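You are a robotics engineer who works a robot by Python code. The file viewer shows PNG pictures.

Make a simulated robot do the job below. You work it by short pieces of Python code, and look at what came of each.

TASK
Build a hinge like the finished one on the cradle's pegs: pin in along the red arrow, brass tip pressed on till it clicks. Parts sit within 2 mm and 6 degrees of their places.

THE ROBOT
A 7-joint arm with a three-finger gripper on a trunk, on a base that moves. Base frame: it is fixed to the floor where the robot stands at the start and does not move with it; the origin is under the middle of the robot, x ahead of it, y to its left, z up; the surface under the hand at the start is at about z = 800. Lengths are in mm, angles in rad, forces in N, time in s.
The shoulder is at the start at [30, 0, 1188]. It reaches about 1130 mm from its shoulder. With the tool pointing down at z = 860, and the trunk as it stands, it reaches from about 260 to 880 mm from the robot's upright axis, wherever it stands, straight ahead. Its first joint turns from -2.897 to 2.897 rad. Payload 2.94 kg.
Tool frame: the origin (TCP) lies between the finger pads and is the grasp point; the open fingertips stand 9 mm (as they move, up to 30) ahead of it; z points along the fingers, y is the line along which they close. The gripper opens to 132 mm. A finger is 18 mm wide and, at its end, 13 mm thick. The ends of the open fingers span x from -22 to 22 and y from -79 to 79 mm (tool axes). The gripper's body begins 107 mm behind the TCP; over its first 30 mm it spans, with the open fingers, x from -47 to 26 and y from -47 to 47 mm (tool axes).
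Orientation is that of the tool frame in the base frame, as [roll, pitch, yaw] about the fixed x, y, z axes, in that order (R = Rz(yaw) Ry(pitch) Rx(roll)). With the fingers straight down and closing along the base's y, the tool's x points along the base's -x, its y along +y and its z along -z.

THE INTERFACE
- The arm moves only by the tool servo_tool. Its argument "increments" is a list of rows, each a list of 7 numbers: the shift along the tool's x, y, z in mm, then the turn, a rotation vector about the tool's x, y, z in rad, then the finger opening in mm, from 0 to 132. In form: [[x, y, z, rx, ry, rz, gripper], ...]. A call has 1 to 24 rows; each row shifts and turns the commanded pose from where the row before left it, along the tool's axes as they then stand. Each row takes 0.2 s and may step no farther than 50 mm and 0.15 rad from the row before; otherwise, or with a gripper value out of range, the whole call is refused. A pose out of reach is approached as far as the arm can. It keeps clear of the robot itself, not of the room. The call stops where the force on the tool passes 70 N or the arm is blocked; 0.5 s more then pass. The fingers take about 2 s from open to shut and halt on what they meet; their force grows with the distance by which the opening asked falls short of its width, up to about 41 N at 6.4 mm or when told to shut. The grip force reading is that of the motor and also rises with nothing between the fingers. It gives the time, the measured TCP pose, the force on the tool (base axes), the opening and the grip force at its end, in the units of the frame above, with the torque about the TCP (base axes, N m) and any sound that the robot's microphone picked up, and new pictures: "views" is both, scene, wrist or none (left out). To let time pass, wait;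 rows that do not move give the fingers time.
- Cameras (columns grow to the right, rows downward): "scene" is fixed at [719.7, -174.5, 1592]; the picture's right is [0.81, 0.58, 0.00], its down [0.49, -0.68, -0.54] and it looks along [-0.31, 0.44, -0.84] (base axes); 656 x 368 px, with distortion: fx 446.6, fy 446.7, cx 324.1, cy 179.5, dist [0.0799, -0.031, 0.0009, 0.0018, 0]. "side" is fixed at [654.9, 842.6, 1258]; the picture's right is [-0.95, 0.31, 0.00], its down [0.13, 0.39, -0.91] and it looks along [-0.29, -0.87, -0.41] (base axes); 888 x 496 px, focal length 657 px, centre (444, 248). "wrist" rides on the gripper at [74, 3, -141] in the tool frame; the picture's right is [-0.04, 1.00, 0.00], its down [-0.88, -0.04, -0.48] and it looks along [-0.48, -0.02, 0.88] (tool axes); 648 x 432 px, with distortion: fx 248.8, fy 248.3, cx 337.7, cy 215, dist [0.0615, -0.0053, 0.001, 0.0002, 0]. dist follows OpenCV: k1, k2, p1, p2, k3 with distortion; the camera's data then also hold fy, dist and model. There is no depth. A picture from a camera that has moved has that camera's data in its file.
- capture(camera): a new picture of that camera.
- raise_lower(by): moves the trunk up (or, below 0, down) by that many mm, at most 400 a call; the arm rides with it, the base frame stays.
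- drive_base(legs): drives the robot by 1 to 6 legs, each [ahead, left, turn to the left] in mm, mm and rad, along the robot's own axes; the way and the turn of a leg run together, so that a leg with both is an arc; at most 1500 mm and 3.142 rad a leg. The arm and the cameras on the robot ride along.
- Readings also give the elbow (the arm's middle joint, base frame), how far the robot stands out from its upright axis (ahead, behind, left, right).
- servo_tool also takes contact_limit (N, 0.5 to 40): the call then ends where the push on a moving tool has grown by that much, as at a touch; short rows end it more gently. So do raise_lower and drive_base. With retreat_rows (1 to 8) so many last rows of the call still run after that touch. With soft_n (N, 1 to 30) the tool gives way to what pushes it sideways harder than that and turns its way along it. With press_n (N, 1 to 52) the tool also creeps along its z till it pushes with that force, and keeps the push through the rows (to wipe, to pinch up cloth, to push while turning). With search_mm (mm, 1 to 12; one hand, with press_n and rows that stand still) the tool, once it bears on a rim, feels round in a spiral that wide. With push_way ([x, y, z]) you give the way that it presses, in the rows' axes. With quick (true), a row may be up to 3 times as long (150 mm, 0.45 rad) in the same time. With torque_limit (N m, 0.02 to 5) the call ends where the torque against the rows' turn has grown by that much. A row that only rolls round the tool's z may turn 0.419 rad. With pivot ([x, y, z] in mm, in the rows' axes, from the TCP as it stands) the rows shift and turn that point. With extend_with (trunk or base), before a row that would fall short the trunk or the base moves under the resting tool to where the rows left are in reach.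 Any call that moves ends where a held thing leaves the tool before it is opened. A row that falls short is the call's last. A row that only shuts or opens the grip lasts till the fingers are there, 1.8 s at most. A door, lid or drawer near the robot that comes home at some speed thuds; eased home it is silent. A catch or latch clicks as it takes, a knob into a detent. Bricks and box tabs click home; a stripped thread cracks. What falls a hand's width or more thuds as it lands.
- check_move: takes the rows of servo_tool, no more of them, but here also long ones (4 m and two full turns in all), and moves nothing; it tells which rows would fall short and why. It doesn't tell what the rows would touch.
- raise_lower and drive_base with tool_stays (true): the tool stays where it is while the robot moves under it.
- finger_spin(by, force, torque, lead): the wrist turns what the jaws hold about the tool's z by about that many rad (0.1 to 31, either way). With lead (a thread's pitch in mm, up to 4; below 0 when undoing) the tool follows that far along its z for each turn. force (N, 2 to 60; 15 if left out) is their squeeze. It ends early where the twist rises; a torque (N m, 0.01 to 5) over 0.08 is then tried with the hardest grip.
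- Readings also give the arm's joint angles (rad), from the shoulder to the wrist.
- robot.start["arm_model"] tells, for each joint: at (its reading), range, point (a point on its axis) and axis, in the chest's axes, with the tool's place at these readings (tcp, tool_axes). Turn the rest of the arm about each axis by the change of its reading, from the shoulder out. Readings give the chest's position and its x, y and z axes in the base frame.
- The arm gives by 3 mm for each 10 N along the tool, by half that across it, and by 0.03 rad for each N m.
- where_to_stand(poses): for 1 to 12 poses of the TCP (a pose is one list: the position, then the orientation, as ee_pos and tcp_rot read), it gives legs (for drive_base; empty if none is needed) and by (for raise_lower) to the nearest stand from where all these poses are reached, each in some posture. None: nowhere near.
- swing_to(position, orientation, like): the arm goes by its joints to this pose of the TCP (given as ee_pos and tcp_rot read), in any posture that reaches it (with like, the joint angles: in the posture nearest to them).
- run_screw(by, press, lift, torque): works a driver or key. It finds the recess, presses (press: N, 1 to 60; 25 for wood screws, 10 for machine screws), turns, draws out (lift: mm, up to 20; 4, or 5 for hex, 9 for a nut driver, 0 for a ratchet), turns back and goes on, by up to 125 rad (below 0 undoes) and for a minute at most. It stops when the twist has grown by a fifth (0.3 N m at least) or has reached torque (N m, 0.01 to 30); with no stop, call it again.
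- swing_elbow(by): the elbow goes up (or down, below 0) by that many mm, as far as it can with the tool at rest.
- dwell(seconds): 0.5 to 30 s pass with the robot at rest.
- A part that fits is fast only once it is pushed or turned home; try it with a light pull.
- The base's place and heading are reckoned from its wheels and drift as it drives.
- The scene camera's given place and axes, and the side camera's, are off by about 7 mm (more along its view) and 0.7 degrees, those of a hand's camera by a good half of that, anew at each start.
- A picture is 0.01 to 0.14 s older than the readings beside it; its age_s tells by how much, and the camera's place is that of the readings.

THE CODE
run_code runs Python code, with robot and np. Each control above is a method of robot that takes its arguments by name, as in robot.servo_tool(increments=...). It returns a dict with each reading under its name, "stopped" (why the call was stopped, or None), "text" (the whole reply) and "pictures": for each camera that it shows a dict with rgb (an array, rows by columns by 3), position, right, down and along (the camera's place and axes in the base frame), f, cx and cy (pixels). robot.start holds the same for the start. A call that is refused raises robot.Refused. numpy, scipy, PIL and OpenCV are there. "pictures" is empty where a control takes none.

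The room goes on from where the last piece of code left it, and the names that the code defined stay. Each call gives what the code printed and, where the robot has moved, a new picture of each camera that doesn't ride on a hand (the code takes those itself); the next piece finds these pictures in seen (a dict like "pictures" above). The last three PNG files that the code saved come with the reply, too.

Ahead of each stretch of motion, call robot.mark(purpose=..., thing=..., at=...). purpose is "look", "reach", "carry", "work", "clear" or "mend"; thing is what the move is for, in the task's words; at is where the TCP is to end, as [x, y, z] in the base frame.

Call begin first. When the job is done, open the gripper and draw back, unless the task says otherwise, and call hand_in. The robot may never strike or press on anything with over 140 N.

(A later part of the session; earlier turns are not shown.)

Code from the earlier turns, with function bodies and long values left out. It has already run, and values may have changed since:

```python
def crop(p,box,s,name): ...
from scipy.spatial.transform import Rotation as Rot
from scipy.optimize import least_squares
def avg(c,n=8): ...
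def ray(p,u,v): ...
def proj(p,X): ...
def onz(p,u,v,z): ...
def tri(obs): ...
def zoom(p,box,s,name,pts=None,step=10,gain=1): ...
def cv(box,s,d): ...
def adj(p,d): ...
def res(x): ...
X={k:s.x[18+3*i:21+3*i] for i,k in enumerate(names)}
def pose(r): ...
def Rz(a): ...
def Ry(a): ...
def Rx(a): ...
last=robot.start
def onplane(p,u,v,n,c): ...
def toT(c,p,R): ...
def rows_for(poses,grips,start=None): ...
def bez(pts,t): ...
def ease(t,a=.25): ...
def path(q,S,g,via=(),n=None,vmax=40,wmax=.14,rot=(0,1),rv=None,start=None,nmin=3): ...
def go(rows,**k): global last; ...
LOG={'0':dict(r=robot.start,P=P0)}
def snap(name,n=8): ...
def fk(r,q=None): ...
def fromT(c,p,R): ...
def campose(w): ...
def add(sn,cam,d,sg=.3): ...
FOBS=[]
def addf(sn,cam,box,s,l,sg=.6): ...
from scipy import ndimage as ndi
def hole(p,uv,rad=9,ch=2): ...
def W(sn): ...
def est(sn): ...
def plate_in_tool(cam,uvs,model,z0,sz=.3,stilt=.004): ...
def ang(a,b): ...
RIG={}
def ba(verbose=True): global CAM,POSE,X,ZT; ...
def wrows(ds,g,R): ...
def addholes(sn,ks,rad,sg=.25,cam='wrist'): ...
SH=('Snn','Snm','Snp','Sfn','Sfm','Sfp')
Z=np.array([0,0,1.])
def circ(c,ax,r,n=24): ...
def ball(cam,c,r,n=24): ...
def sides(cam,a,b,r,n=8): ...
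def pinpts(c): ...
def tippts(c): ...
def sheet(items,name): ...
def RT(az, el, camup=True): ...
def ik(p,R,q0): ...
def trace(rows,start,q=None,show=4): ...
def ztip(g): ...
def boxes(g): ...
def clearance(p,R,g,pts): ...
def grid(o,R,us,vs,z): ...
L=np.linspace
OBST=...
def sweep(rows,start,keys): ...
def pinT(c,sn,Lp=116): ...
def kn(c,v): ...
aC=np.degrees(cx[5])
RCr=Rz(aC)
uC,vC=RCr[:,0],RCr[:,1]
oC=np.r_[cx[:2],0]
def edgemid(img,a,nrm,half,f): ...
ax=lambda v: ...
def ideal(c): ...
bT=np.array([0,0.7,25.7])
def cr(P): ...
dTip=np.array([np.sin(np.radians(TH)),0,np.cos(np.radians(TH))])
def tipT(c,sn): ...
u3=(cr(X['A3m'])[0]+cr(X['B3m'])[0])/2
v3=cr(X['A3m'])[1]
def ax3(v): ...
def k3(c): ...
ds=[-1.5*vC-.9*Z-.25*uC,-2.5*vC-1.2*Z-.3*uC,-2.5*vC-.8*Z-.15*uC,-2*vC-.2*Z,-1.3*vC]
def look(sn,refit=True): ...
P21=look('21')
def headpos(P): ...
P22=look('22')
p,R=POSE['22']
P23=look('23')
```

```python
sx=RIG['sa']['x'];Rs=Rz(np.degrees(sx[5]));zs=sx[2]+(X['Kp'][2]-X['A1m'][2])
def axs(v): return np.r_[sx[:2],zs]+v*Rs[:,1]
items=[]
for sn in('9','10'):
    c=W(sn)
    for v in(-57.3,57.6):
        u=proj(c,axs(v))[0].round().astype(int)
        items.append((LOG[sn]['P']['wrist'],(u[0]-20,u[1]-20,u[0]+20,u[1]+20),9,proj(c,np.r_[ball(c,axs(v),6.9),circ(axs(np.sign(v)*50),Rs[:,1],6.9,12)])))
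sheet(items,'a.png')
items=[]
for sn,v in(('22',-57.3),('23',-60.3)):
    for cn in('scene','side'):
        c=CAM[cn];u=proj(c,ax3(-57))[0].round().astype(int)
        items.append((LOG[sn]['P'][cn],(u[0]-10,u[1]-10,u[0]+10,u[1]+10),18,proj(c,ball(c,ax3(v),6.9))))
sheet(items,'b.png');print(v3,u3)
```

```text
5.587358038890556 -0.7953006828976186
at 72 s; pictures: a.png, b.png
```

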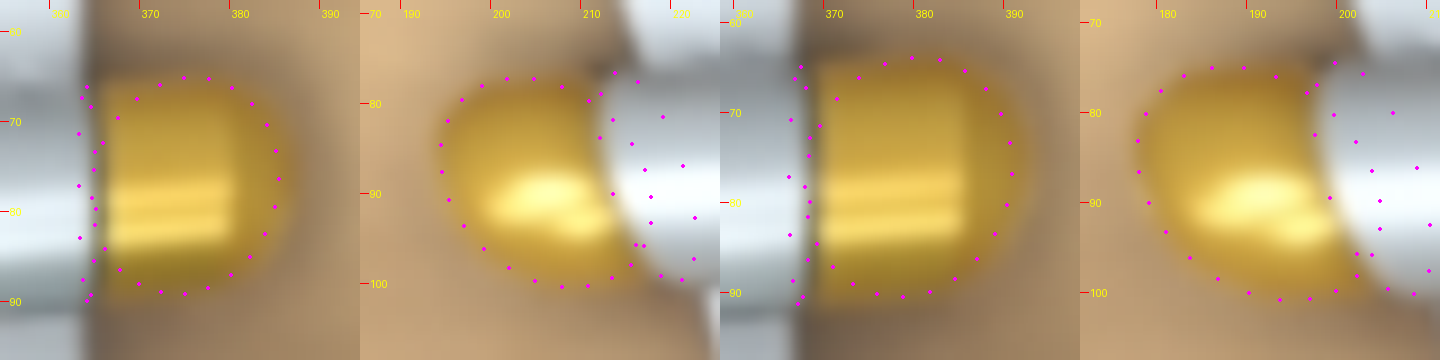

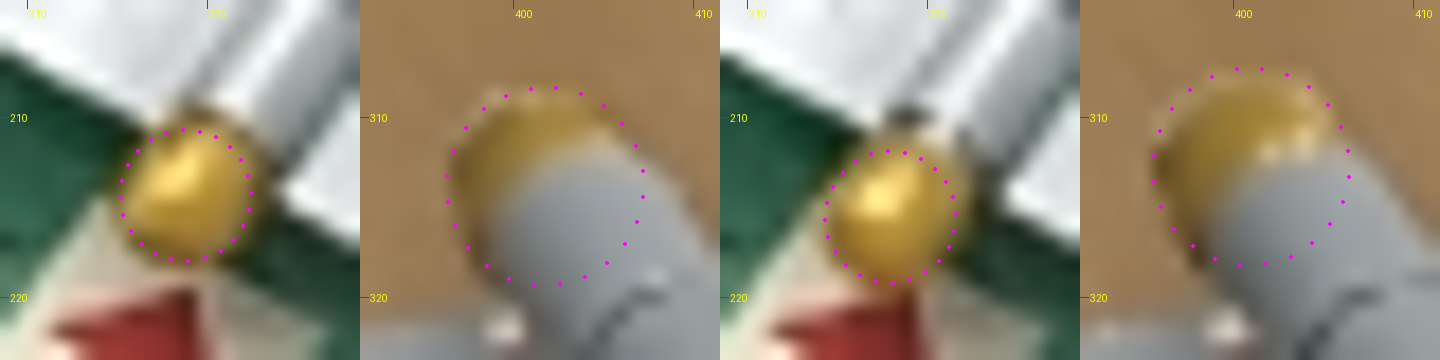

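```python
def brass(a):
    a=a.astype(float);return (a[...,0]+a[...,1])/2-a[...,2]-.5*np.abs(a[...,0]-a[...,1])
hC=ax3(-61.0)-.2*Z
hG=np.array([0,60.6,2.0])
def Ru(d): return Rot.from_rotvec(uC*np.radians(d)).as_matrix()
RF=RT(aC,90);Rh=Ru(8)@RF
ph=hC-4.5*vC-Rh@hG;print(cr(ph))
p,R=POSE['23']
OBST['hinge']=np.r_[grid(ax3(0),RCr,L(-46,46,24),L(-50,50,26),841),grid(ax3(0),RCr,[-4,0,4],L(-50,50,26),849)]
def sph(c): return np.concatenate([circ(c+vC*6.9*np.sin(a),vC,6.9*np.cos(a),16) for a in L(-1.5,1.5,13)])
OBST['pin']=sph(hC);OBST['tip']=sph(p+R@bT)
rowsH=path(ph,Rh,132,via=[p+45*vC+25*Z,p+10*vC+90*Z,ph+60*Z-4*vC,ph+40*Z-2*vC],start=(p,R),rot=(.06,.9),n=24)
for r in rowsH[:4]:r[6]=22
print(np.linalg.norm(np.array(rowsH)[:,3:6],axis=1).max())
sweep(rowsH,(p,R),['pin','tip','hinge','rails','base']);trace(rowsH,(p,R));print(robot.check_move(increments=rowsH)['text'])
sweep([r[:6]+[50] for r in rowsH[:14]],(p,R),['tip','hinge'])
```

```text
[ -0.795  -0.181 852.389]
0.1352773306185774
0 [470.4 280.5 847.9] 22 {'pin': 105.5, 'tip': 3.4, 'hinge': 3.7, 'rails': 4.3, 'base': 4.8}
1 [470.2 283.4 849.8] 22 {'pin': 108.7, 'tip': 3.4, 'hinge': 6.9, 'rails': 7.7, 'base': 8.2}
2 [469.9 287.5 853.1] 22 {'pin': 113.4, 'tip': 4.6, 'hinge': 11.6, 'rails': 12.5, 'base': 13.5}
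3 [469.5 291.8 858.3] 22 {'pin': 118.1, 'tip': 7.4, 'hinge': 16.2, 'rails': 17.3, 'base': 20.0}
4 [469.3 295.1 865.3] 132.0 {'pin': 150.6, 'tip': 66.0, 'hinge': 43.2, 'rails': 34.8, 'base': 51.1}
5 [469.2 295.9 874.1] 132.0 {'pin': 147.5, 'tip': 66.9, 'hinge': 44.0, 'rails': 42.5, 'base': 56.6}
6 [469.4 293.1 883.2] 132.0 {'pin': 141.8, 'tip': 67.7, 'hinge': 44.6, 'rails': 45.3, 'base': 62.4}
7 [469.8 287.1 891.2] 132.0 {'pin': 134.0, 'tip': 69.4, 'hinge': 46.8, 'rails': 48.6, 'base': 68.4}
8 [470.5 278.5 897.8] 132.0 {'pin': 124.4, 'tip': 72.3, 'hinge': 51.4, 'rails': 51.9, 'base': 75.2}
9 [471.3 268.1 902.7] 132.0 {'pin': 113.8, 'tip': 71.4, 'hinge': 56.9, 'rails': 54.1, 'base': 78.0}
10 [472.1 256.5 905.7] 132.0 {'pin': 102.5, 'tip': 66.2, 'hinge': 60.2, 'rails': 56.1, 'base': 76.7}
11 [473.  244.5 906.9] 132.0 {'pin': 90.7, 'tip': 60.0, 'hinge': 59.6, 'rails': 58.7, 'base': 74.8}
12 [473.9 232.7 906.3] 132.0 {'pin': 79.0, 'tip': 53.4, 'hinge': 55.5, 'rails': 61.9, 'base': 72.3}
13 [474.7 221.7 904. ] 132.0 {'pin': 67.5, 'tip': 46.9, 'hinge': 50.3, 'rails': 64.8, 'base': 69.5}
14 [475.5 212.1 900.1] 132.0 {'pin': 56.1, 'tip': 40.6, 'hinge': 43.5, 'rails': 67.4, 'base': 66.7}
15 [476.1 204.2 894.9] 132.0 {'pin': 44.8, 'tip': 35.0, 'hinge': 37.4, 'rails': 69.4, 'base': 63.8}
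16 [476.5 198.3 888.4] 132.0 {'pin': 33.3, 'tip': 30.4, 'hinge': 32.6, 'rails': 70.7, 'base': 59.6}
17 [476.8 194.4 880.9] 132.0 {'pin': 21.3, 'tip': 26.7, 'hinge': 27.1, 'rails': 71.4, 'base': 49.2}
18 [476.9 192.5 873.1] 132.0 {'pin': 10.2, 'tip': 23.7, 'hinge': 21.3, 'rails': 71.3, 'base': 37.1}
19 [477.  191.9 866.2] 132.0 {'pin': 4.2, 'tip': 18.1, 'hinge': 20.3, 'rails': 68.3, 'base': 28.8}
20 [477.  191.9 860.4] 132.0 {'pin': 2.3, 'tip': 12.4, 'hinge': 15.7, 'rails': 64.6, 'base': 23.0}
21 [477.  192.1 856. ] 132.0 {'pin': 2.6, 'tip': 8.2, 'hinge': 12.9, 'rails': 61.8, 'base': 18.7}
22 [476.9 192.2 853.3] 132.0 {'pin': 2.9, 'tip': 5.7, 'hinge': 11.7, 'rails': 60.2, 'base': 15.9}
23 [476.9 192.3 852.4] 132.0 {'pin': 3.0, 'tip': 4.9, 'hinge': 11.4, 'rails': 59.7, 'base': 15.0}
3 [470. 292. 858.] [-0.93  1.06  0.59  0.88 -0.74  1.79 -0.43] 0.0 0.03
7 [470. 287. 891.] [-0.95  0.65  0.73  1.22 -0.81  1.36 -0.68] 0.0 0.12
11 [473. 244. 907.] [-0.82  0.28  0.81  1.57 -0.9   0.85 -1.02] 0.0 0.13
15 [476. 204. 895.] [-0.54  0.22  0.65  1.86 -0.65  0.35 -1.8 ] 0.0 0.29
19 [477. 192. 866.] [-0.34 -0.3   1.66  1.03  0.18  0.73 -3.  ] 6.8 0.19
20 [477. 192. 860.] [-0.34 -0.29  1.66  1.03  0.18  0.71 -3.  ] 7.2 0.01
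21 [477. 192. 856.] [-0.34 -0.28  1.66  1.03  0.18  0.71 -3.  ] 7.5 0.01
22 [477. 192. 853.] [-0.34 -0.27  1.66  1.02  0.18  0.7  -3.  ] 7.6 0.01
23 [477. 192. 852.] [-0.34 -0.27  1.66  1.02  0.18  0.7  -3.  ] 7.7 0.0
every row is in reach
0 [470.4 280.5 847.9] 50 {'tip': 17.4, 'hinge': 3.8}
1 [470.2 283.4 849.8] 50 {'tip': 17.4, 'hinge': 7.0}
2 [469.9 287.5 853.1] 50 {'tip': 18.0, 'hinge': 11.8}
3 [469.5 291.8 858.3] 50 {'tip': 19.2, 'hinge': 16.6}
4 [469.3 295.1 865.3] 50 {'tip': 20.4, 'hinge': 20.1}
5 [469.2 295.9 874.1] 50 {'tip': 21.9, 'hinge': 22.3}
6 [469.4 293.1 883.2] 50 {'tip': 23.2, 'hinge': 23.3}
7 [469.8 287.1 891.2] 50 {'tip': 24.8, 'hinge': 25.6}
8 [470.5 278.5 897.8] 50 {'tip': 28.0, 'hinge': 27.7}
9 [471.3 268.1 902.7] 50 {'tip': 32.8, 'hinge': 30.1}
10 [472.1 256.5 905.7] 50 {'tip': 31.5, 'hinge': 31.8}
11 [473.  244.5 906.9] 50 {'tip': 29.9, 'hinge': 28.5}
12 [473.9 232.7 906.3] 50 {'tip': 28.5, 'hinge': 25.8}
13 [474.7 221.7 904. ] 50 {'tip': 25.7, 'hinge': 22.4}
at 72 s; pictures: scene, side
```

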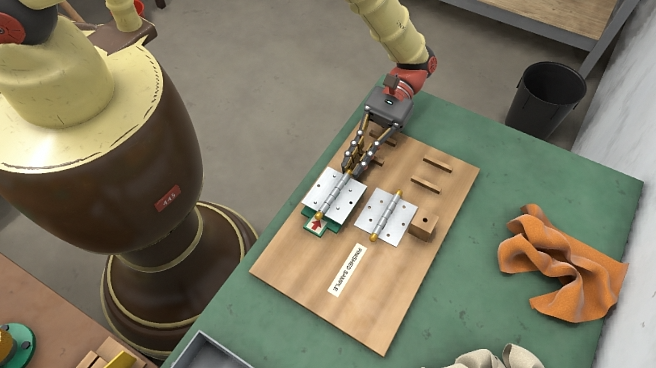

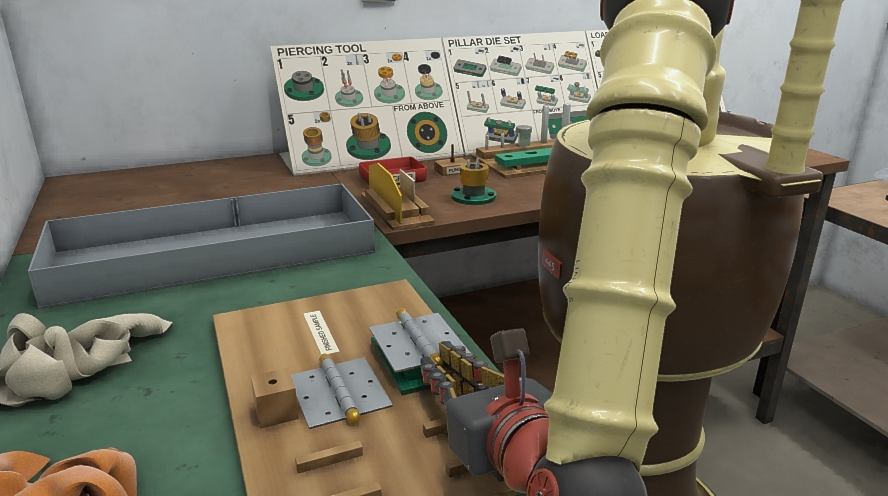

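```python
hG=np.array([0,-59.1,2.0])
RF=RT(aC+180,90);Rh=Ru(7)@RF
ph=hC-5*vC-Rh@hG;print(cr(ph))
rowsH=path(ph,Rh,132,via=[p+45*vC+25*Z,p+10*vC+90*Z,ph+60*Z-6*vC,ph+40*Z-4*vC],start=(p,R),rot=(.06,.9),n=24)
for r in rowsH[:4]:r[6]=22
print(np.linalg.norm(np.array(rowsH)[:,3:6],axis=1).max())
sweep(rowsH,(p,R),['pin','tip','hinge','rails','base']);trace(rowsH,(p,R),show=2);print(robot.check_move(increments=rowsH)['text'])
sweep([r[:6]+[50] for r in rowsH[:14]],(p,R),['tip','hinge'])
```

```text
[ -0.795  -1.997 851.163]
0.135159962603426
0 [470.4 280.5 847.9] 22 {'pin': 105.5, 'tip': 3.4, 'hinge': 3.7, 'rails': 4.3, 'base': 4.8}
1 [470.2 283.4 849.8] 22 {'pin': 108.7, 'tip': 3.4, 'hinge': 6.9, 'rails': 7.7, 'base': 8.2}
2 [469.9 287.5 853.1] 22 {'pin': 113.4, 'tip': 4.6, 'hinge': 11.6, 'rails': 12.5, 'base': 13.5}
3 [469.5 291.8 858.3] 22 {'pin': 118.6, 'tip': 8.3, 'hinge': 16.6, 'rails': 16.5, 'base': 20.3}
4 [469.3 295.1 865.3] 132.0 {'pin': 151.9, 'tip': 67.3, 'hinge': 44.0, 'rails': 34.7, 'base': 55.8}
5 [469.2 295.8 874. ] 132.0 {'pin': 149.0, 'tip': 68.3, 'hinge': 46.3, 'rails': 46.0, 'base': 62.6}
6 [469.4 292.8 883.1] 132.0 {'pin': 143.0, 'tip': 69.8, 'hinge': 49.2, 'rails': 47.0, 'base': 69.4}
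7 [469.9 286.6 891. ] 132.0 {'pin': 134.9, 'tip': 72.2, 'hinge': 53.5, 'rails': 47.5, 'base': 73.2}
8 [470.5 277.7 897.5] 132.0 {'pin': 125.1, 'tip': 70.9, 'hinge': 59.5, 'rails': 48.6, 'base': 74.4}
9 [471.4 267.  902.3] 132.0 {'pin': 113.9, 'tip': 66.0, 'hinge': 64.2, 'rails': 50.4, 'base': 73.9}
10 [472.3 255.  905.2] 132.0 {'pin': 102.2, 'tip': 59.6, 'hinge': 61.1, 'rails': 51.7, 'base': 72.4}
11 [473.2 242.6 906.3] 132.0 {'pin': 90.2, 'tip': 52.4, 'hinge': 57.0, 'rails': 52.4, 'base': 70.0}
12 [474.1 230.5 905.5] 132.0 {'pin': 78.4, 'tip': 45.1, 'hinge': 51.3, 'rails': 54.5, 'base': 67.1}
13 [474.9 219.2 903.1] 132.0 {'pin': 66.9, 'tip': 38.3, 'hinge': 43.7, 'rails': 57.9, 'base': 64.3}
14 [475.7 209.4 899.1] 132.0 {'pin': 55.7, 'tip': 32.6, 'hinge': 37.3, 'rails': 61.8, 'base': 61.6}
15 [476.3 201.3 893.8] 132.0 {'pin': 44.7, 'tip': 28.5, 'hinge': 32.6, 'rails': 65.2, 'base': 59.0}
16 [476.7 195.3 887.3] 132.0 {'pin': 33.7, 'tip': 26.3, 'hinge': 28.8, 'rails': 67.9, 'base': 56.7}
17 [477.  191.5 879.7] 132.0 {'pin': 22.3, 'tip': 24.1, 'hinge': 25.5, 'rails': 69.9, 'base': 49.8}
18 [477.1 189.8 871.9] 132.0 {'pin': 11.8, 'tip': 21.0, 'hinge': 22.2, 'rails': 71.0, 'base': 37.4}
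19 [477.2 189.5 865. ] 132.0 {'pin': 6.6, 'tip': 15.5, 'hinge': 17.1, 'rails': 68.5, 'base': 28.9}
20 [477.1 189.7 859.2] 132.0 {'pin': 4.8, 'tip': 9.8, 'hinge': 12.4, 'rails': 64.8, 'base': 23.1}
21 [477.1 190.1 854.8] 132.0 {'pin': 4.9, 'tip': 5.5, 'hinge': 10.0, 'rails': 62.0, 'base': 18.7}
22 [477.1 190.4 852.1] 132.0 {'pin': 5.0, 'tip': 2.8, 'hinge': 9.2, 'rails': 60.4, 'base': 16.0}
23 [477.1 190.5 851.2] 132.0 {'pin': 5.0, 'tip': 1.9, 'hinge': 9.1, 'rails': 59.9, 'base': 15.1}
1 [470. 283. 850.] [-0.91  1.08  0.59  0.87 -0.74  1.8  -0.4 ] 0.0 0.01
3 [470. 292. 858.] [-0.92  1.07  0.58  0.86 -0.72  1.81 -0.4 ] 0.0 0.02
5 [469. 296. 874.] [-0.88  0.99  0.59  0.87 -0.6   1.77 -0.28] 0.0 0.06
7 [470. 287. 891.] [-0.81  0.85  0.63  0.93 -0.47  1.66 -0.14] 0.0 0.08
9 [471. 267. 902.] [-0.73  0.69  0.7   1.02 -0.37  1.51 -0.03] 0.0 0.08
11 [473. 243. 906.] [-0.64  0.52  0.77  1.14 -0.28  1.32  0.07] 0.0 0.1
13 [475. 219. 903.] [-0.55  0.36  0.84  1.25 -0.19  1.11  0.13] 0.0 0.11
15 [476. 201. 894.] [-0.45  0.22  0.92  1.36 -0.08  0.89  0.15] 0.0 0.11
17 [477. 192. 880.] [-0.37  0.11  1.    1.46  0.09  0.65  0.12] 0.0 0.12
19 [477. 189. 865.] [-0.33  0.05  1.07  1.5   0.25  0.5   0.03] 0.0 0.05
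21 [477. 190. 855.] [-0.33  0.07  1.08  1.48  0.26  0.49  0.02] 0.0 0.01
23 [477. 190. 851.] [-0.33  0.08  1.09  1.48  0.26  0.48  0.02] 0.0 0.0
every row is in reach
0 [470.4 280.5 847.9] 50 {'tip': 17.4, 'hinge': 3.8}
1 [470.2 283.4 849.8] 50 {'tip': 17.4, 'hinge': 7.0}
2 [469.9 287.5 853.1] 50 {'tip': 18.0, 'hinge': 11.8}
3 [469.5 291.8 858.3] 50 {'tip': 20.3, 'hinge': 16.7}
4 [469.3 295.1 865.3] 50 {'tip': 21.6, 'hinge': 20.5}
5 [469.2 295.8 874. ] 50 {'tip': 23.7, 'hinge': 24.8}
6 [469.4 292.8 883.1] 50 {'tip': 26.4, 'hinge': 28.6}
7 [469.9 286.6 891. ] 50 {'tip': 29.0, 'hinge': 29.7}
8 [470.5 277.7 897.5] 50 {'tip': 26.7, 'hinge': 32.4}
9 [471.4 267.  902.3] 50 {'tip': 23.6, 'hinge': 29.1}
10 [472.3 255.  905.2] 50 {'tip': 20.4, 'hinge': 23.5}
11 [473.2 242.6 906.3] 50 {'tip': 18.1, 'hinge': 18.4}
12 [474.1 230.5 905.5] 50 {'tip': 16.7, 'hinge': 15.5}
13 [474.9 219.2 903.1] 50 {'tip': 14.2, 'hinge': 12.7}
at 72 s; pictures: scene, side
```

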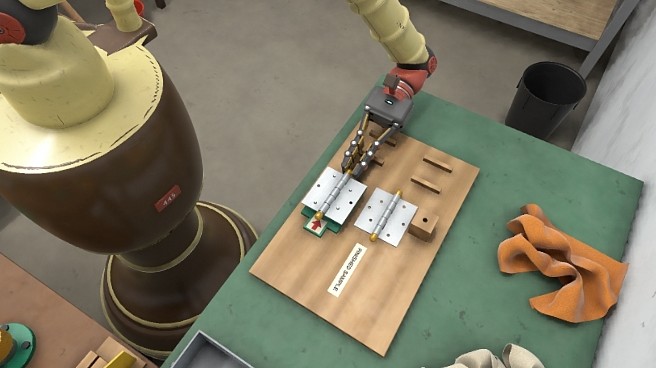

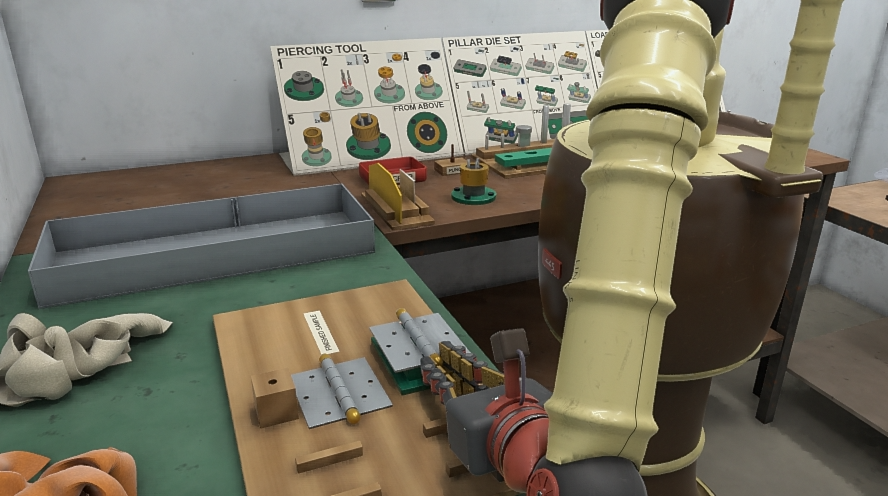

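```python
ph=hC-4*vC-Rh@hG+3.5*Z
rowsH=path(ph,Rh,132,via=[p+45*vC+25*Z,p+10*vC+90*Z,ph+57*Z-6*vC,ph+38*Z-4*vC],start=(p,R),rot=(.06,.9),n=24)
for r in rowsH[:4]:r[6]=22
robot.mark(purpose='clear',thing='brass tip',at=[float(v) for v in p])
go([[0,0,0,0,0,0,22]])
robot.mark(purpose='reach',thing="brass tip and pin's head",at=[float(v) for v in hC-RF@hG])
go(rowsH)
P24=snap('24');print(cr(est('24')[0]),cr(ph))
tC=ax3(56.9)-.2*Z
def ends(c): return proj(c,np.r_[ball(c,hC,6.9),ball(c,tC,6.9)])
zoom(P24['wrist'],(205,150,475,260),5.3,'a.png',pts=ends(W('24')))
zoom(P24['side'],(360,280,490,400),9,'b.png')
zoom(P24['wrist'],(0,0,648,432),2.2,'c.png',step=50,pts=proj(W('24'),[X[k] for k in SH+('bh',)]))
```

```text
{'time': 73.2, 'ee_pos': [470.4, 279.1, 849.5], 'tcp_rot': [3.114, -1.353, -1.463], 'wrist_force': [0.9, 0.4, 0.5], 'ft_torque': [-0.03, 0.01, -0.01], 'finger_gap': 22.0, 'grip_force': 0.2, 'stopped': None}
    ['mean force: [-0.06, 0.54, 0.08]', 'joint angles: [-0.911, 1.065, 0.606, 0.883, -0.74, 1.787, -0.394]', "joints allow a turn about the tool's z of: [3.491, -2.618]"]
{'time': 78.5, 'ee_pos': [475.7, 189.9, 854.3], 'tcp_rot': [3.023, -0.003, -3.07], 'wrist_force': [-0.2, -1.3, -0.7], 'ft_torque': [0.02, -0.01, 0.01], 'finger_gap': 132.3, 'grip_force': 0.1, 'stopped': None}
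    ['joint angles: [-0.337, 0.072, 1.063, 1.506, 0.251, 0.478, 0.044]', "joints allow a turn about the tool's z of: [2.967, -3.142]"]
[ -1.893  -2.886 854.471] [ -0.795  -0.997 854.663]
at 79 s; pictures: scene, side, a.png, b.png, c.png
```

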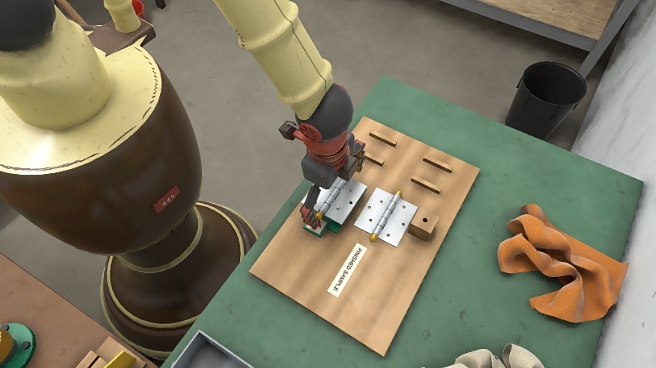

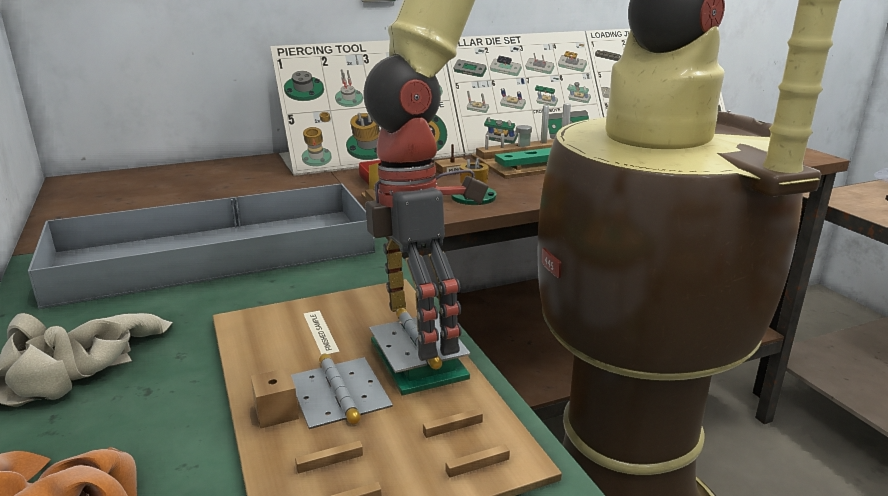

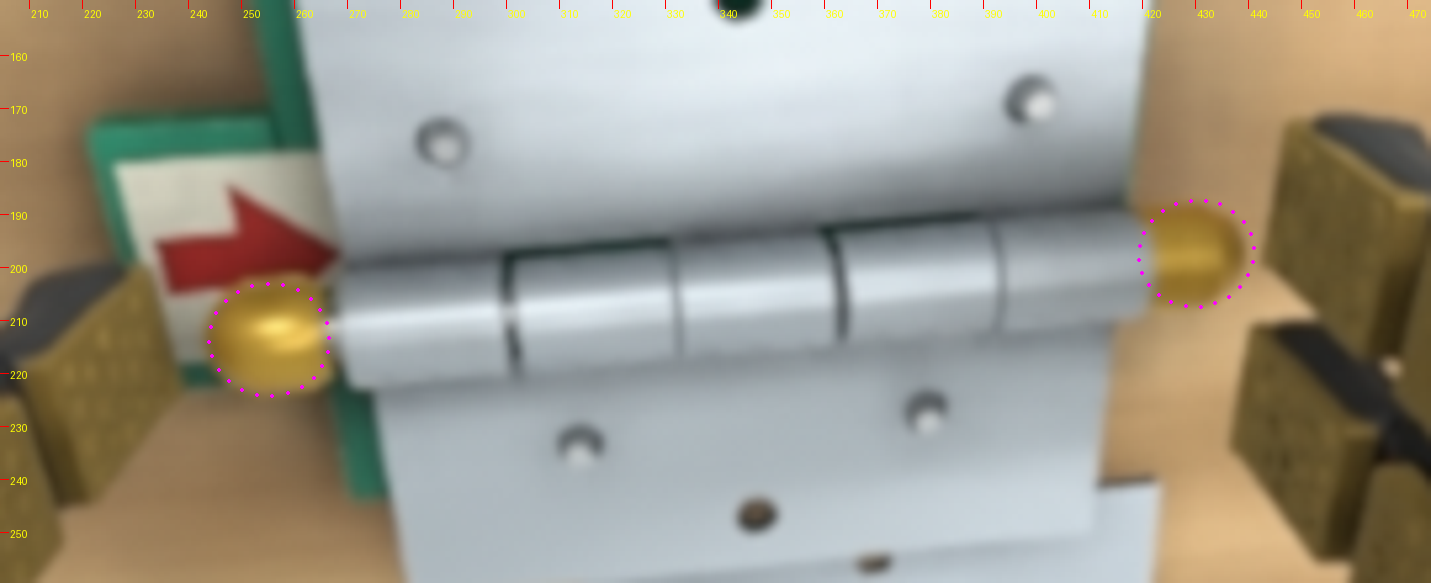

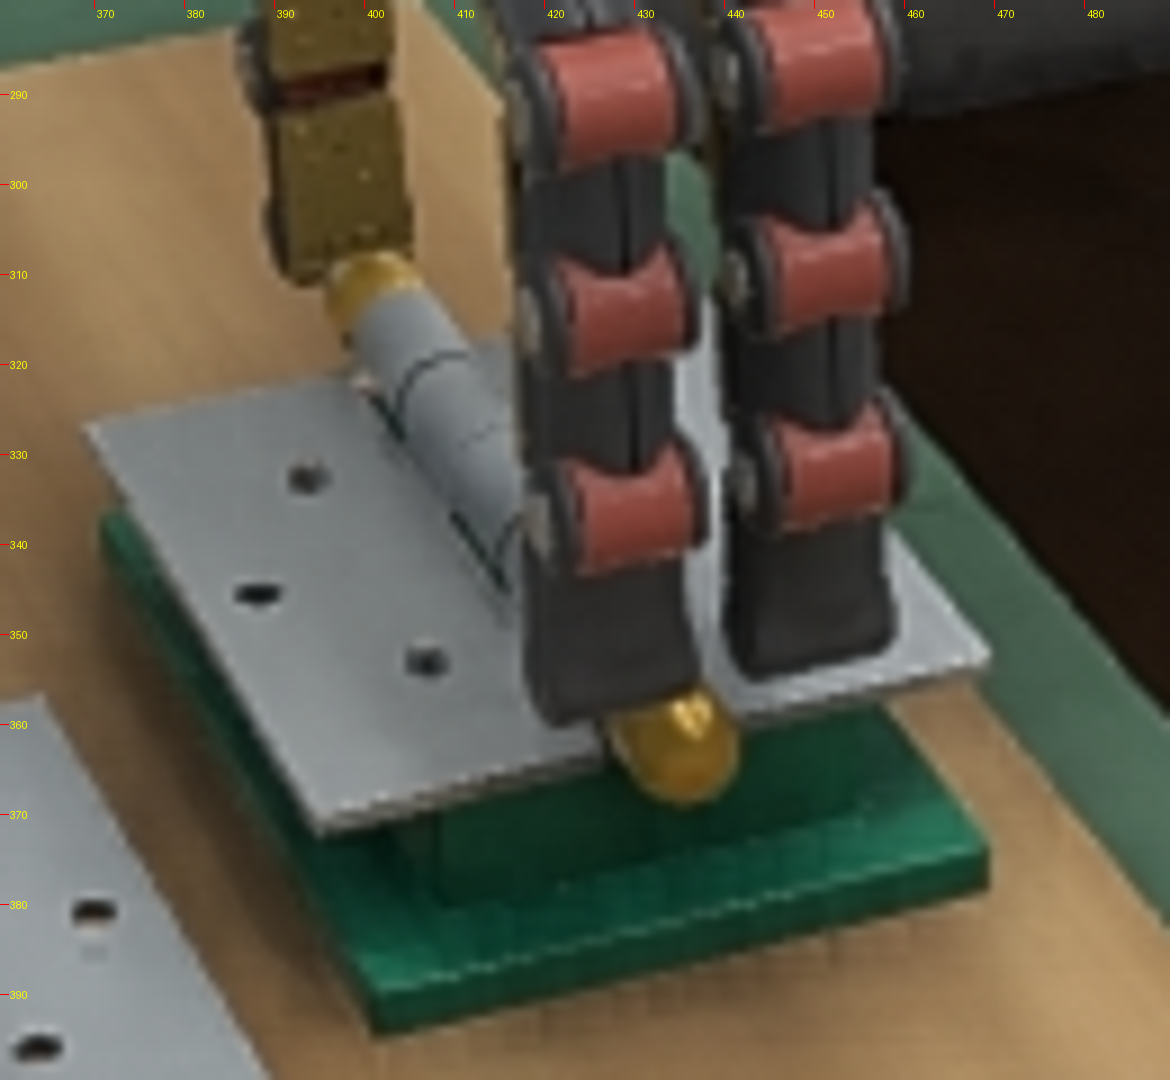

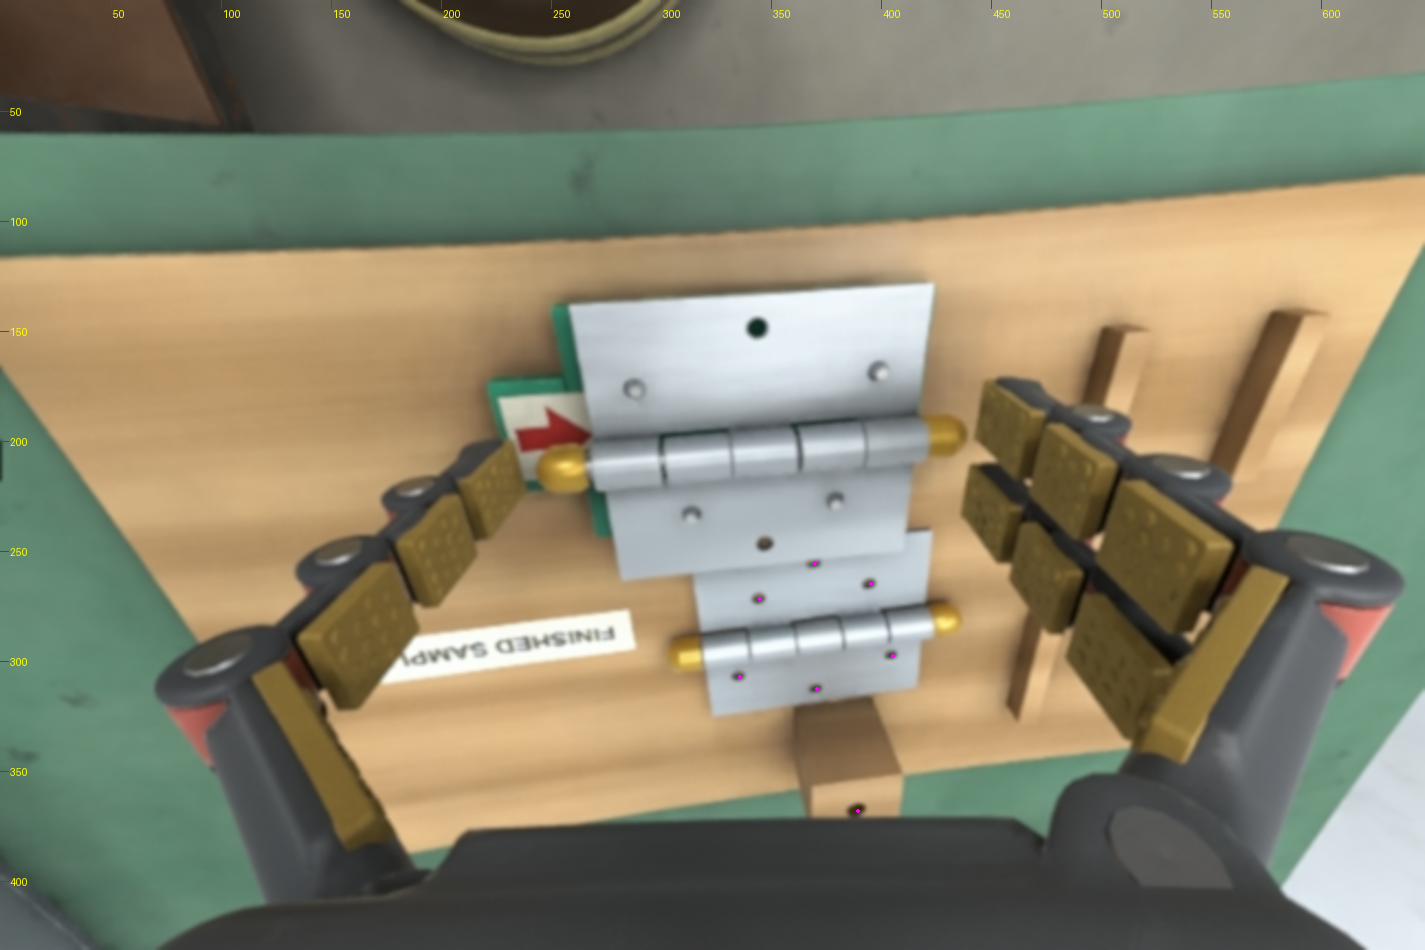

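```python
addholes('24',('Snn','Snp','Sfn','Sfm','Sfp'),6);addholes('24',['B3m'],8)
X['A4m']=X['A3m'].copy();addholes('24',['A4m'],10);addholes('23',['A4m'],5,cam='side');addholes('23',['A4m'],3,cam='scene')
addf('24','side',(360,280),9,[((-8.7,-1,0),(290,287))])
ba(False)
def fitball(sn,c0,sgn,r=6.9,show=False):
    c=W(sn);a=LOG[sn]['P']['wrist']['rgb'].astype(float);f=a[...,2]/(a[...,0]+a[...,1])*2
    E=[];m=proj(c,c0)[0];dv=proj(c,c0+sgn*vC)[0]-m;dv/=np.linalg.norm(dv)
    for q in proj(c,ball(c,c0,r,48)):
        n=(q-m)/np.linalg.norm(q-m)
        if n@dv<0:continue
        t=np.arange(-3.5,3.5,.05);Q=q+t[:,None]*n;g=ndi.map_coordinates(f,[Q[:,1],Q[:,0]],order=3)
        i=np.argmax(g>(g[:10].mean()+g[-10:].mean())/2);E.append(ray(c,*Q[i])[1])
    E=np.array(E)
    s=least_squares(lambda x:np.linalg.norm(np.cross(E,c0+x[0]*uC+x[1]*vC-c['position']),axis=1)-x[2],[0,0,r],loss='soft_l1',f_scale=.15)
    return c0+s.x[0]*uC+s.x[1]*vC,s.x[2],np.std(s.fun)
h2,rh,e1=fitball('24',hC,-1);t2,rt,e2=fitball('24',tC,1)
print(cr(h2),rh,e1,cr(t2),rt,e2,'total',(t2-h2)@vC+rh+rt,cr(X['A4m']))
for sn in('9','10','24','6'):
    a,ra,_=fitball(sn,axs(-57.8),-1);b,rb,_=fitball(sn,axs(57.8),1);print(sn,'sample',np.linalg.norm(a-b)+ra+rb,ra,rb,(a-axs(0))@vC,(b-axs(0))@vC)
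p,R=POSE['24'];print(cr(p),R.T@(h2-p),R.T@(t2-p),Rot.from_matrix(R@RF.T).as_rotvec(degrees=True)@RCr,ZT)
pe=proj(W('24'),np.r_[ball(W('24'),h2,rh),ball(W('24'),t2,rt)])
sheet([(P24['wrist'],(222,190,282,235),12,pe),(P24['wrist'],(405,175,465,220),12,pe)],'a.png')
for s_,c,k,uv,sg in FOBS:
    if s_=='0' and c=='wrist':print(k,onplane(CAM['wrist'],*uv,[0,0,1],ZT['0']))
```

```text
Snn [-0.496 -0.014] Snp [-0.564 -0.143] Sfn [-0.443 -0.41 ] Sfm [-0.566 -0.179] Sfp [-0.641 -0.309] 
B3m [-0.505 -0.062] 
A4m [-1.708  0.556] 
A4m [-0.103 -0.099] 
A4m [-0.101  0.17 ] 
[ -0.651 -56.579 841.975] 5.893606143358087 0.2142474631479262 [ -0.742  61.869 841.975] 6.505094856105739 0.09427103581831123 total 130.8459706623815 [-37.689   4.98  837.91 ]
9 sample 130.0806121353116 6.790122084686756 6.809559945517682 -58.499402288187696 57.946967951790256
10 sample 129.74595429922996 6.939333111032861 6.918744271159819 -58.2348818944506 57.61952589478394
24 sample 129.62973170654172 6.816721531999496 6.968279128974754 -58.18977026331043 57.62931987131791
6 sample 130.0360700655275 6.904271337282554 7.074040820040834 -58.48928115514293 57.53417876885141
[ -1.949  -2.506 854.757] [ -1.761 -55.184   6.372] [-0.727 62.447 20.217] [ 6.712  0.121 -0.464] {'0': np.float64(7.198034318520791), '1': np.float64(15.271993145217696), '11': np.float64(29.06214524004337), '17': np.float64(27.92224367917894), '24': np.float64(7.941281490620242)}
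(21.7, 1, 0) [21.818 66.304  7.198]
(4.3, 1, 0) [ 3.973 66.283  7.198]
(-4.3, 1, 0) [-4.14  66.306  7.198]
(-21.7, 1, 0) [-21.936  66.486   7.198]
(8.7, -1, 0) [  8.872 -66.389   7.198]
(-8.7, -1, 0) [ -8.24  -65.97    7.198]
at 79 s; pictures: a.png
```

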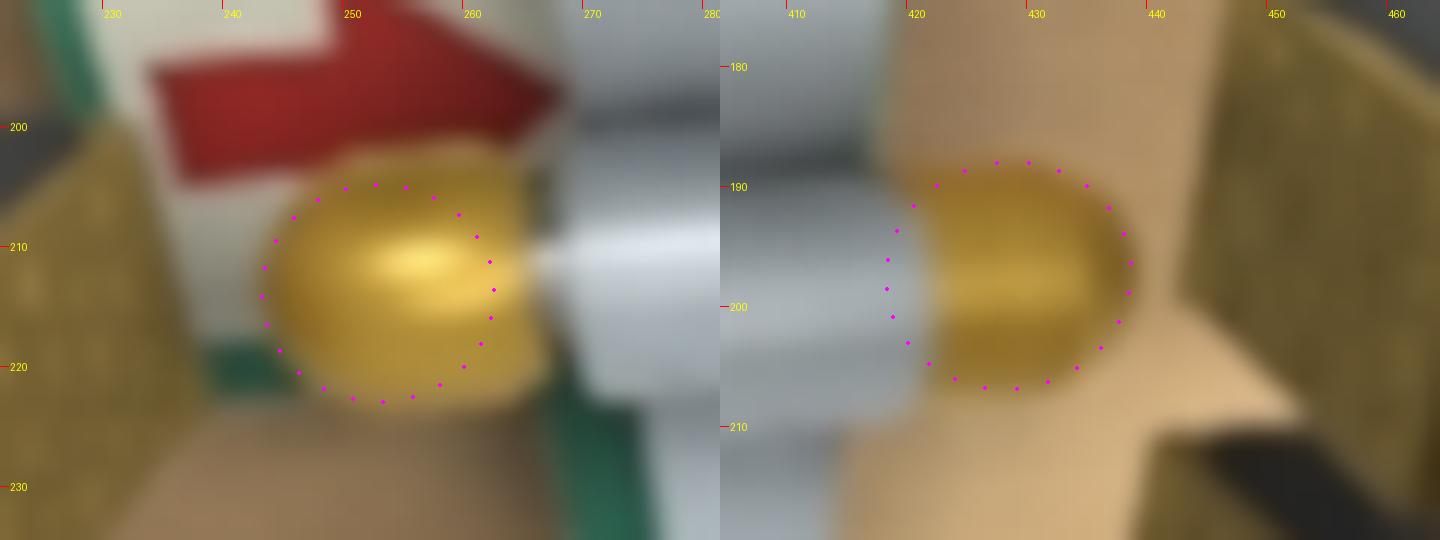

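```python
p,R=POSE['24'];hc=oC-.72*uC-55.8*vC+841.8*Z
h0=R.T@(hc-p);rv=Rot.from_matrix(R@RF.T).as_rotvec()
ps=[]
for a,b in((.2,0),(.55,.03),(.88,.1),(1,.22),(1,.38),(1,.54),(1,.7),(1,.84),(1,.95),(1,1)):
    S=Rot.from_rotvec((rv@uC)*uC*(1-b)+(rv-(rv@uC)*uC)*(1-a)).as_matrix()@RF
    h=np.r_[h0[:2]*(1-a)+a*np.array([0,-58.4]),h0[2]+(1.5-h0[2])*(.3*a+.7*b)]
    ps.append((hc-S@h,S))
print(cr(ps[-1][0]))
go(rows_for(ps,[132]*len(ps),(p,R)),contact_limit=3)
P25=snap('25')
addholes('25',('Snn','Snp','Sfn','Sfm','Sfp'),6);ba(False)
p,R=POSE['25'];print(cr(p),Rot.from_matrix(R@RF.T).as_rotvec(degrees=True)@RCr)
for k in('A4m','B3m'):print(k,cr(onz(W('25'),*hole(P25['wrist'],proj(W('25'),X[k])[0],8),X[k][2]))-cr(X[k]))
zoom(P25['wrist'],(205,150,475,260),5.3,'a.png',pts=proj(W('25'),np.r_[ball(W('25'),hc,6.8),ball(W('25'),t2,rt)]))
zoom(P25['side'],(360,280,490,400),9,'b.png')
```

```text
[ -0.72   2.6  843.3 ]
{'time': 81.0, 'ee_pos': [477.8, 195.3, 844.1], 'tcp_rot': [3.141, 0.005, -3.063], 'wrist_force': [0.3, 0.3, -0.3], 'ft_torque': [0.04, 0.0, 0.05], 'finger_gap': 132.3, 'grip_force': 0.0, 'stopped': None}
    ['joint angles: [-0.412, 0.129, 1.033, 1.491, 0.0, 0.478, 0.332]', "joints allow a turn about the tool's z of: [2.618, -3.316]"]
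Snn [-0.13   1.172] Snp [-0.091  1.215] Sfn [-0.247  0.824] Sfm [-0.245  0.966] Sfp [-0.228  0.952] 
[ -0.327   3.462 843.283] [ 0.008 -0.242  0.019]
A4m [0.273 0.088 0.   ]
B3m [0.1   0.143 0.   ]
at 81 s; pictures: scene, side, a.png, b.png
```

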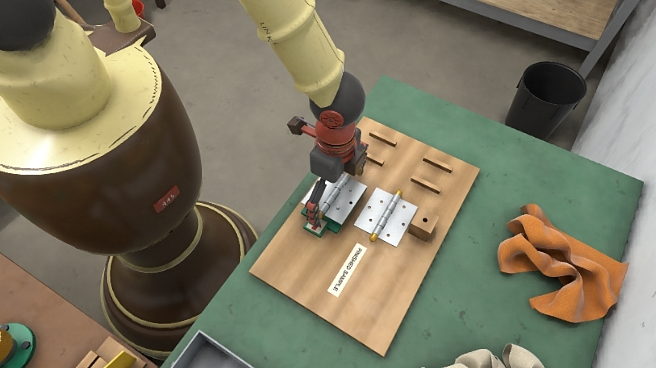

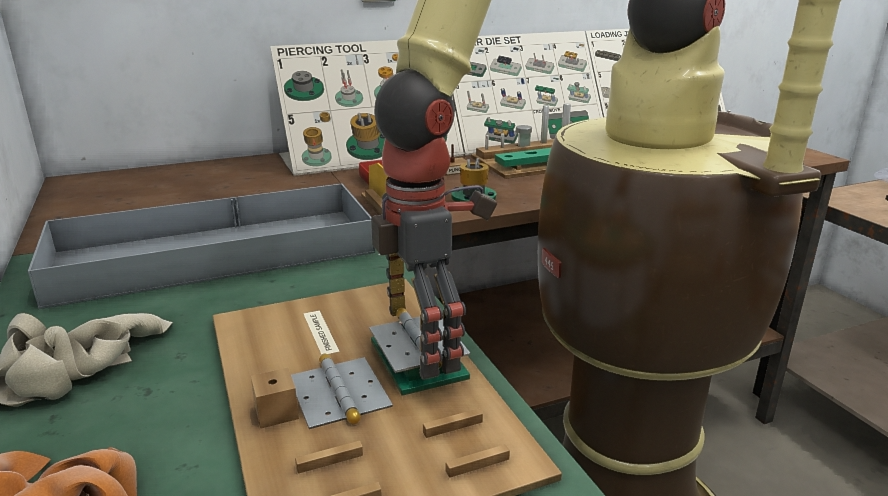

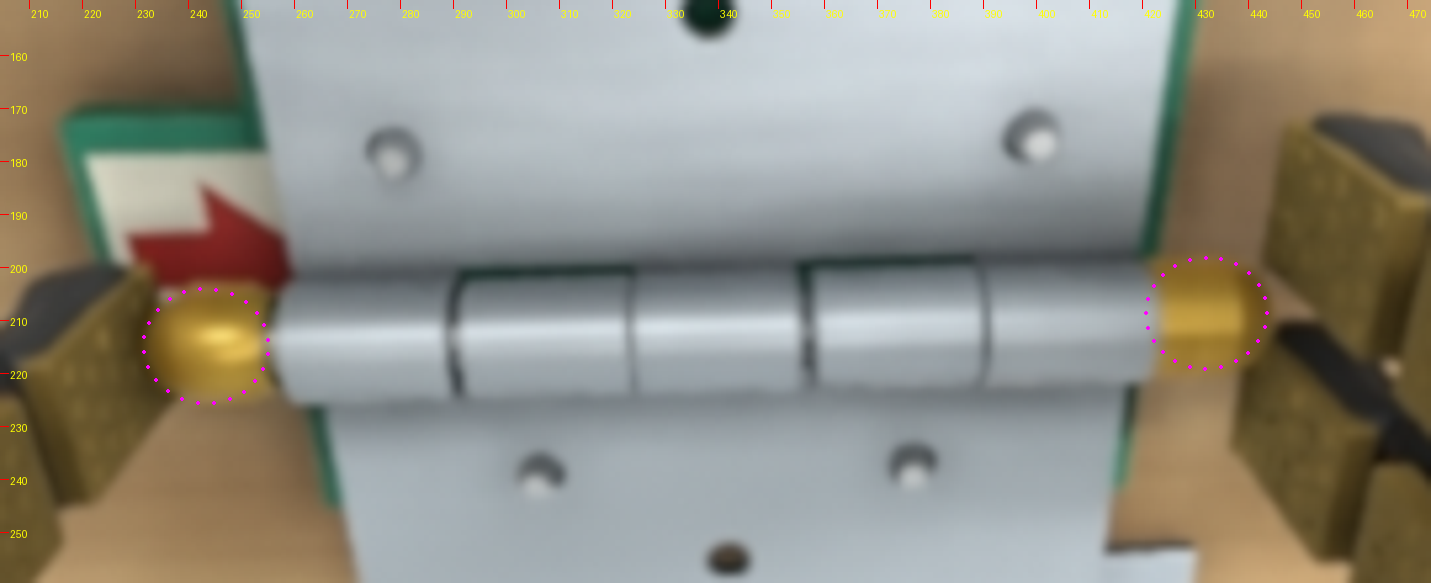

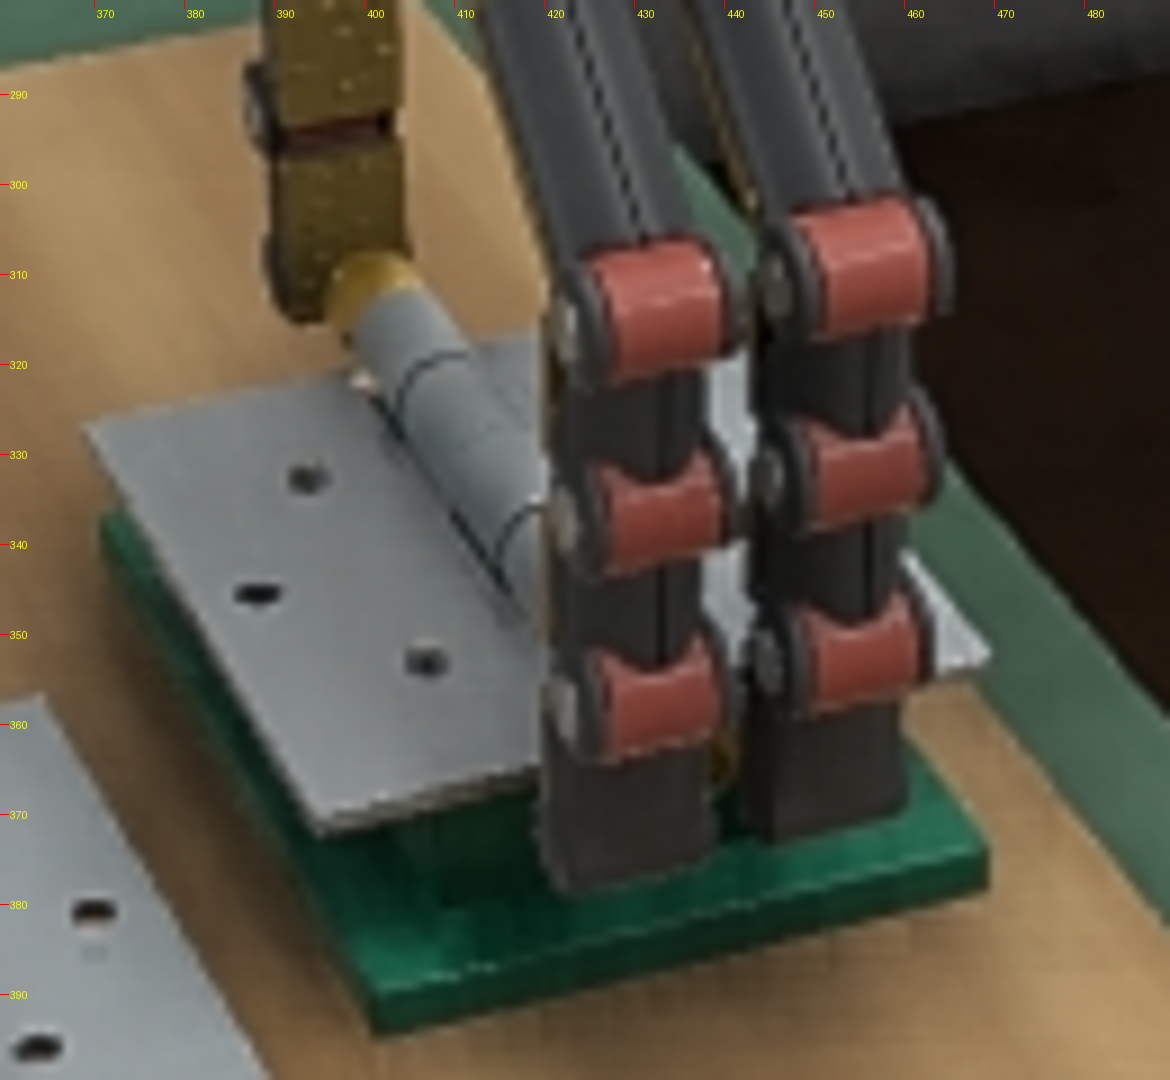

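```python
robot.mark(purpose='work',thing='brass tip',at=[float(v) for v in p+1.2*Z])
rows=wrows([-.3*uC+.3*Z],128,R)+wrows([.6*Z],124,R)+wrows([.3*Z],118,R)+[[0,0,0,0,0,0,118]]*4
go(rows);print(last['text'])
P26=snap('26')
addholes('26',('Snn','Snp','Sfn','Sfm','Sfp'),6);ba(False)
p,R=POSE['26'];print(cr(p))
for k in('A4m','B3m'):print(k,cr(onz(W('26'),*hole(P26['wrist'],proj(W('26'),X[k])[0],8),X[k][2]))-cr(X[k]))
zoom(P26['wrist'],(205,150,475,260),5.3,'a.png',pts=proj(W('26'),np.r_[ball(W('26'),hc,6.8),ball(W('26'),t2,rt)]))
zoom(P26['side'],(360,280,490,400),9,'b.png')
```

```text
{'time': 87.9, 'ee_pos': [476.4, 196.2, 845.6], 'tcp_rot': [-3.141, 0.003, -3.063], 'wrist_force': [-1.0, -0.1, 3.1], 'ft_torque': [0.02, 0.01, -0.03], 'finger_gap': 128.2, 'grip_force': 38.6, 'stopped': None}
    ['mean force: [-1.0, -0.52, 3.16]', 'joint angles: [-0.414, 0.129, 1.03, 1.491, -0.002, 0.487, 0.337]', "joints allow a turn about the tool's z of: [2.618, -3.316]", 'heard: snap']
time: 87.9
ee_pos: [476.4, 196.2, 845.6]
tcp_rot: [-3.141, 0.003, -3.063]
wrist_force: [-1.0, -0.1, 3.1]
mean force: [-1.0, -0.52, 3.16]
ft_torque: [0.02, 0.01, -0.03]
finger_gap: 128.2
grip_force: 38.6
joint angles: [-0.414, 0.129, 1.03, 1.491, -0.002, 0.487, 0.337]
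elbow: [256.6, 101.1, 1460.9]
joints allow a turn about the tool's z of: [2.618, -3.316]
trunk travel left (down, up): [-251.0, 289.0]
robot x, y, heading: [0.9, -1.4, -0.002]
stands out: [540.0, 270.0, 283.0, 270.0]
chest position: [3.9, 3.5, 1186.8]
chest axes: [[1.0, 0.0, -0.0036], [0.0, 1.0, -0.0023], [0.0036, 0.0023, 1.0]]
heard: snap
Snn [-0.014 -0.8  ] Snp [ 0.133 -0.756] Sfn [-0.05  -0.713] Sfm [ 0.067 -0.652] Sfp [ 0.124 -0.706] 
[ -1.128   3.606 845.589]
A4m [-0.186 -0.194  0.   ]
B3m [-0.017 -0.056  0.   ]
at 89 s; pictures: scene, side, a.png, b.png
```

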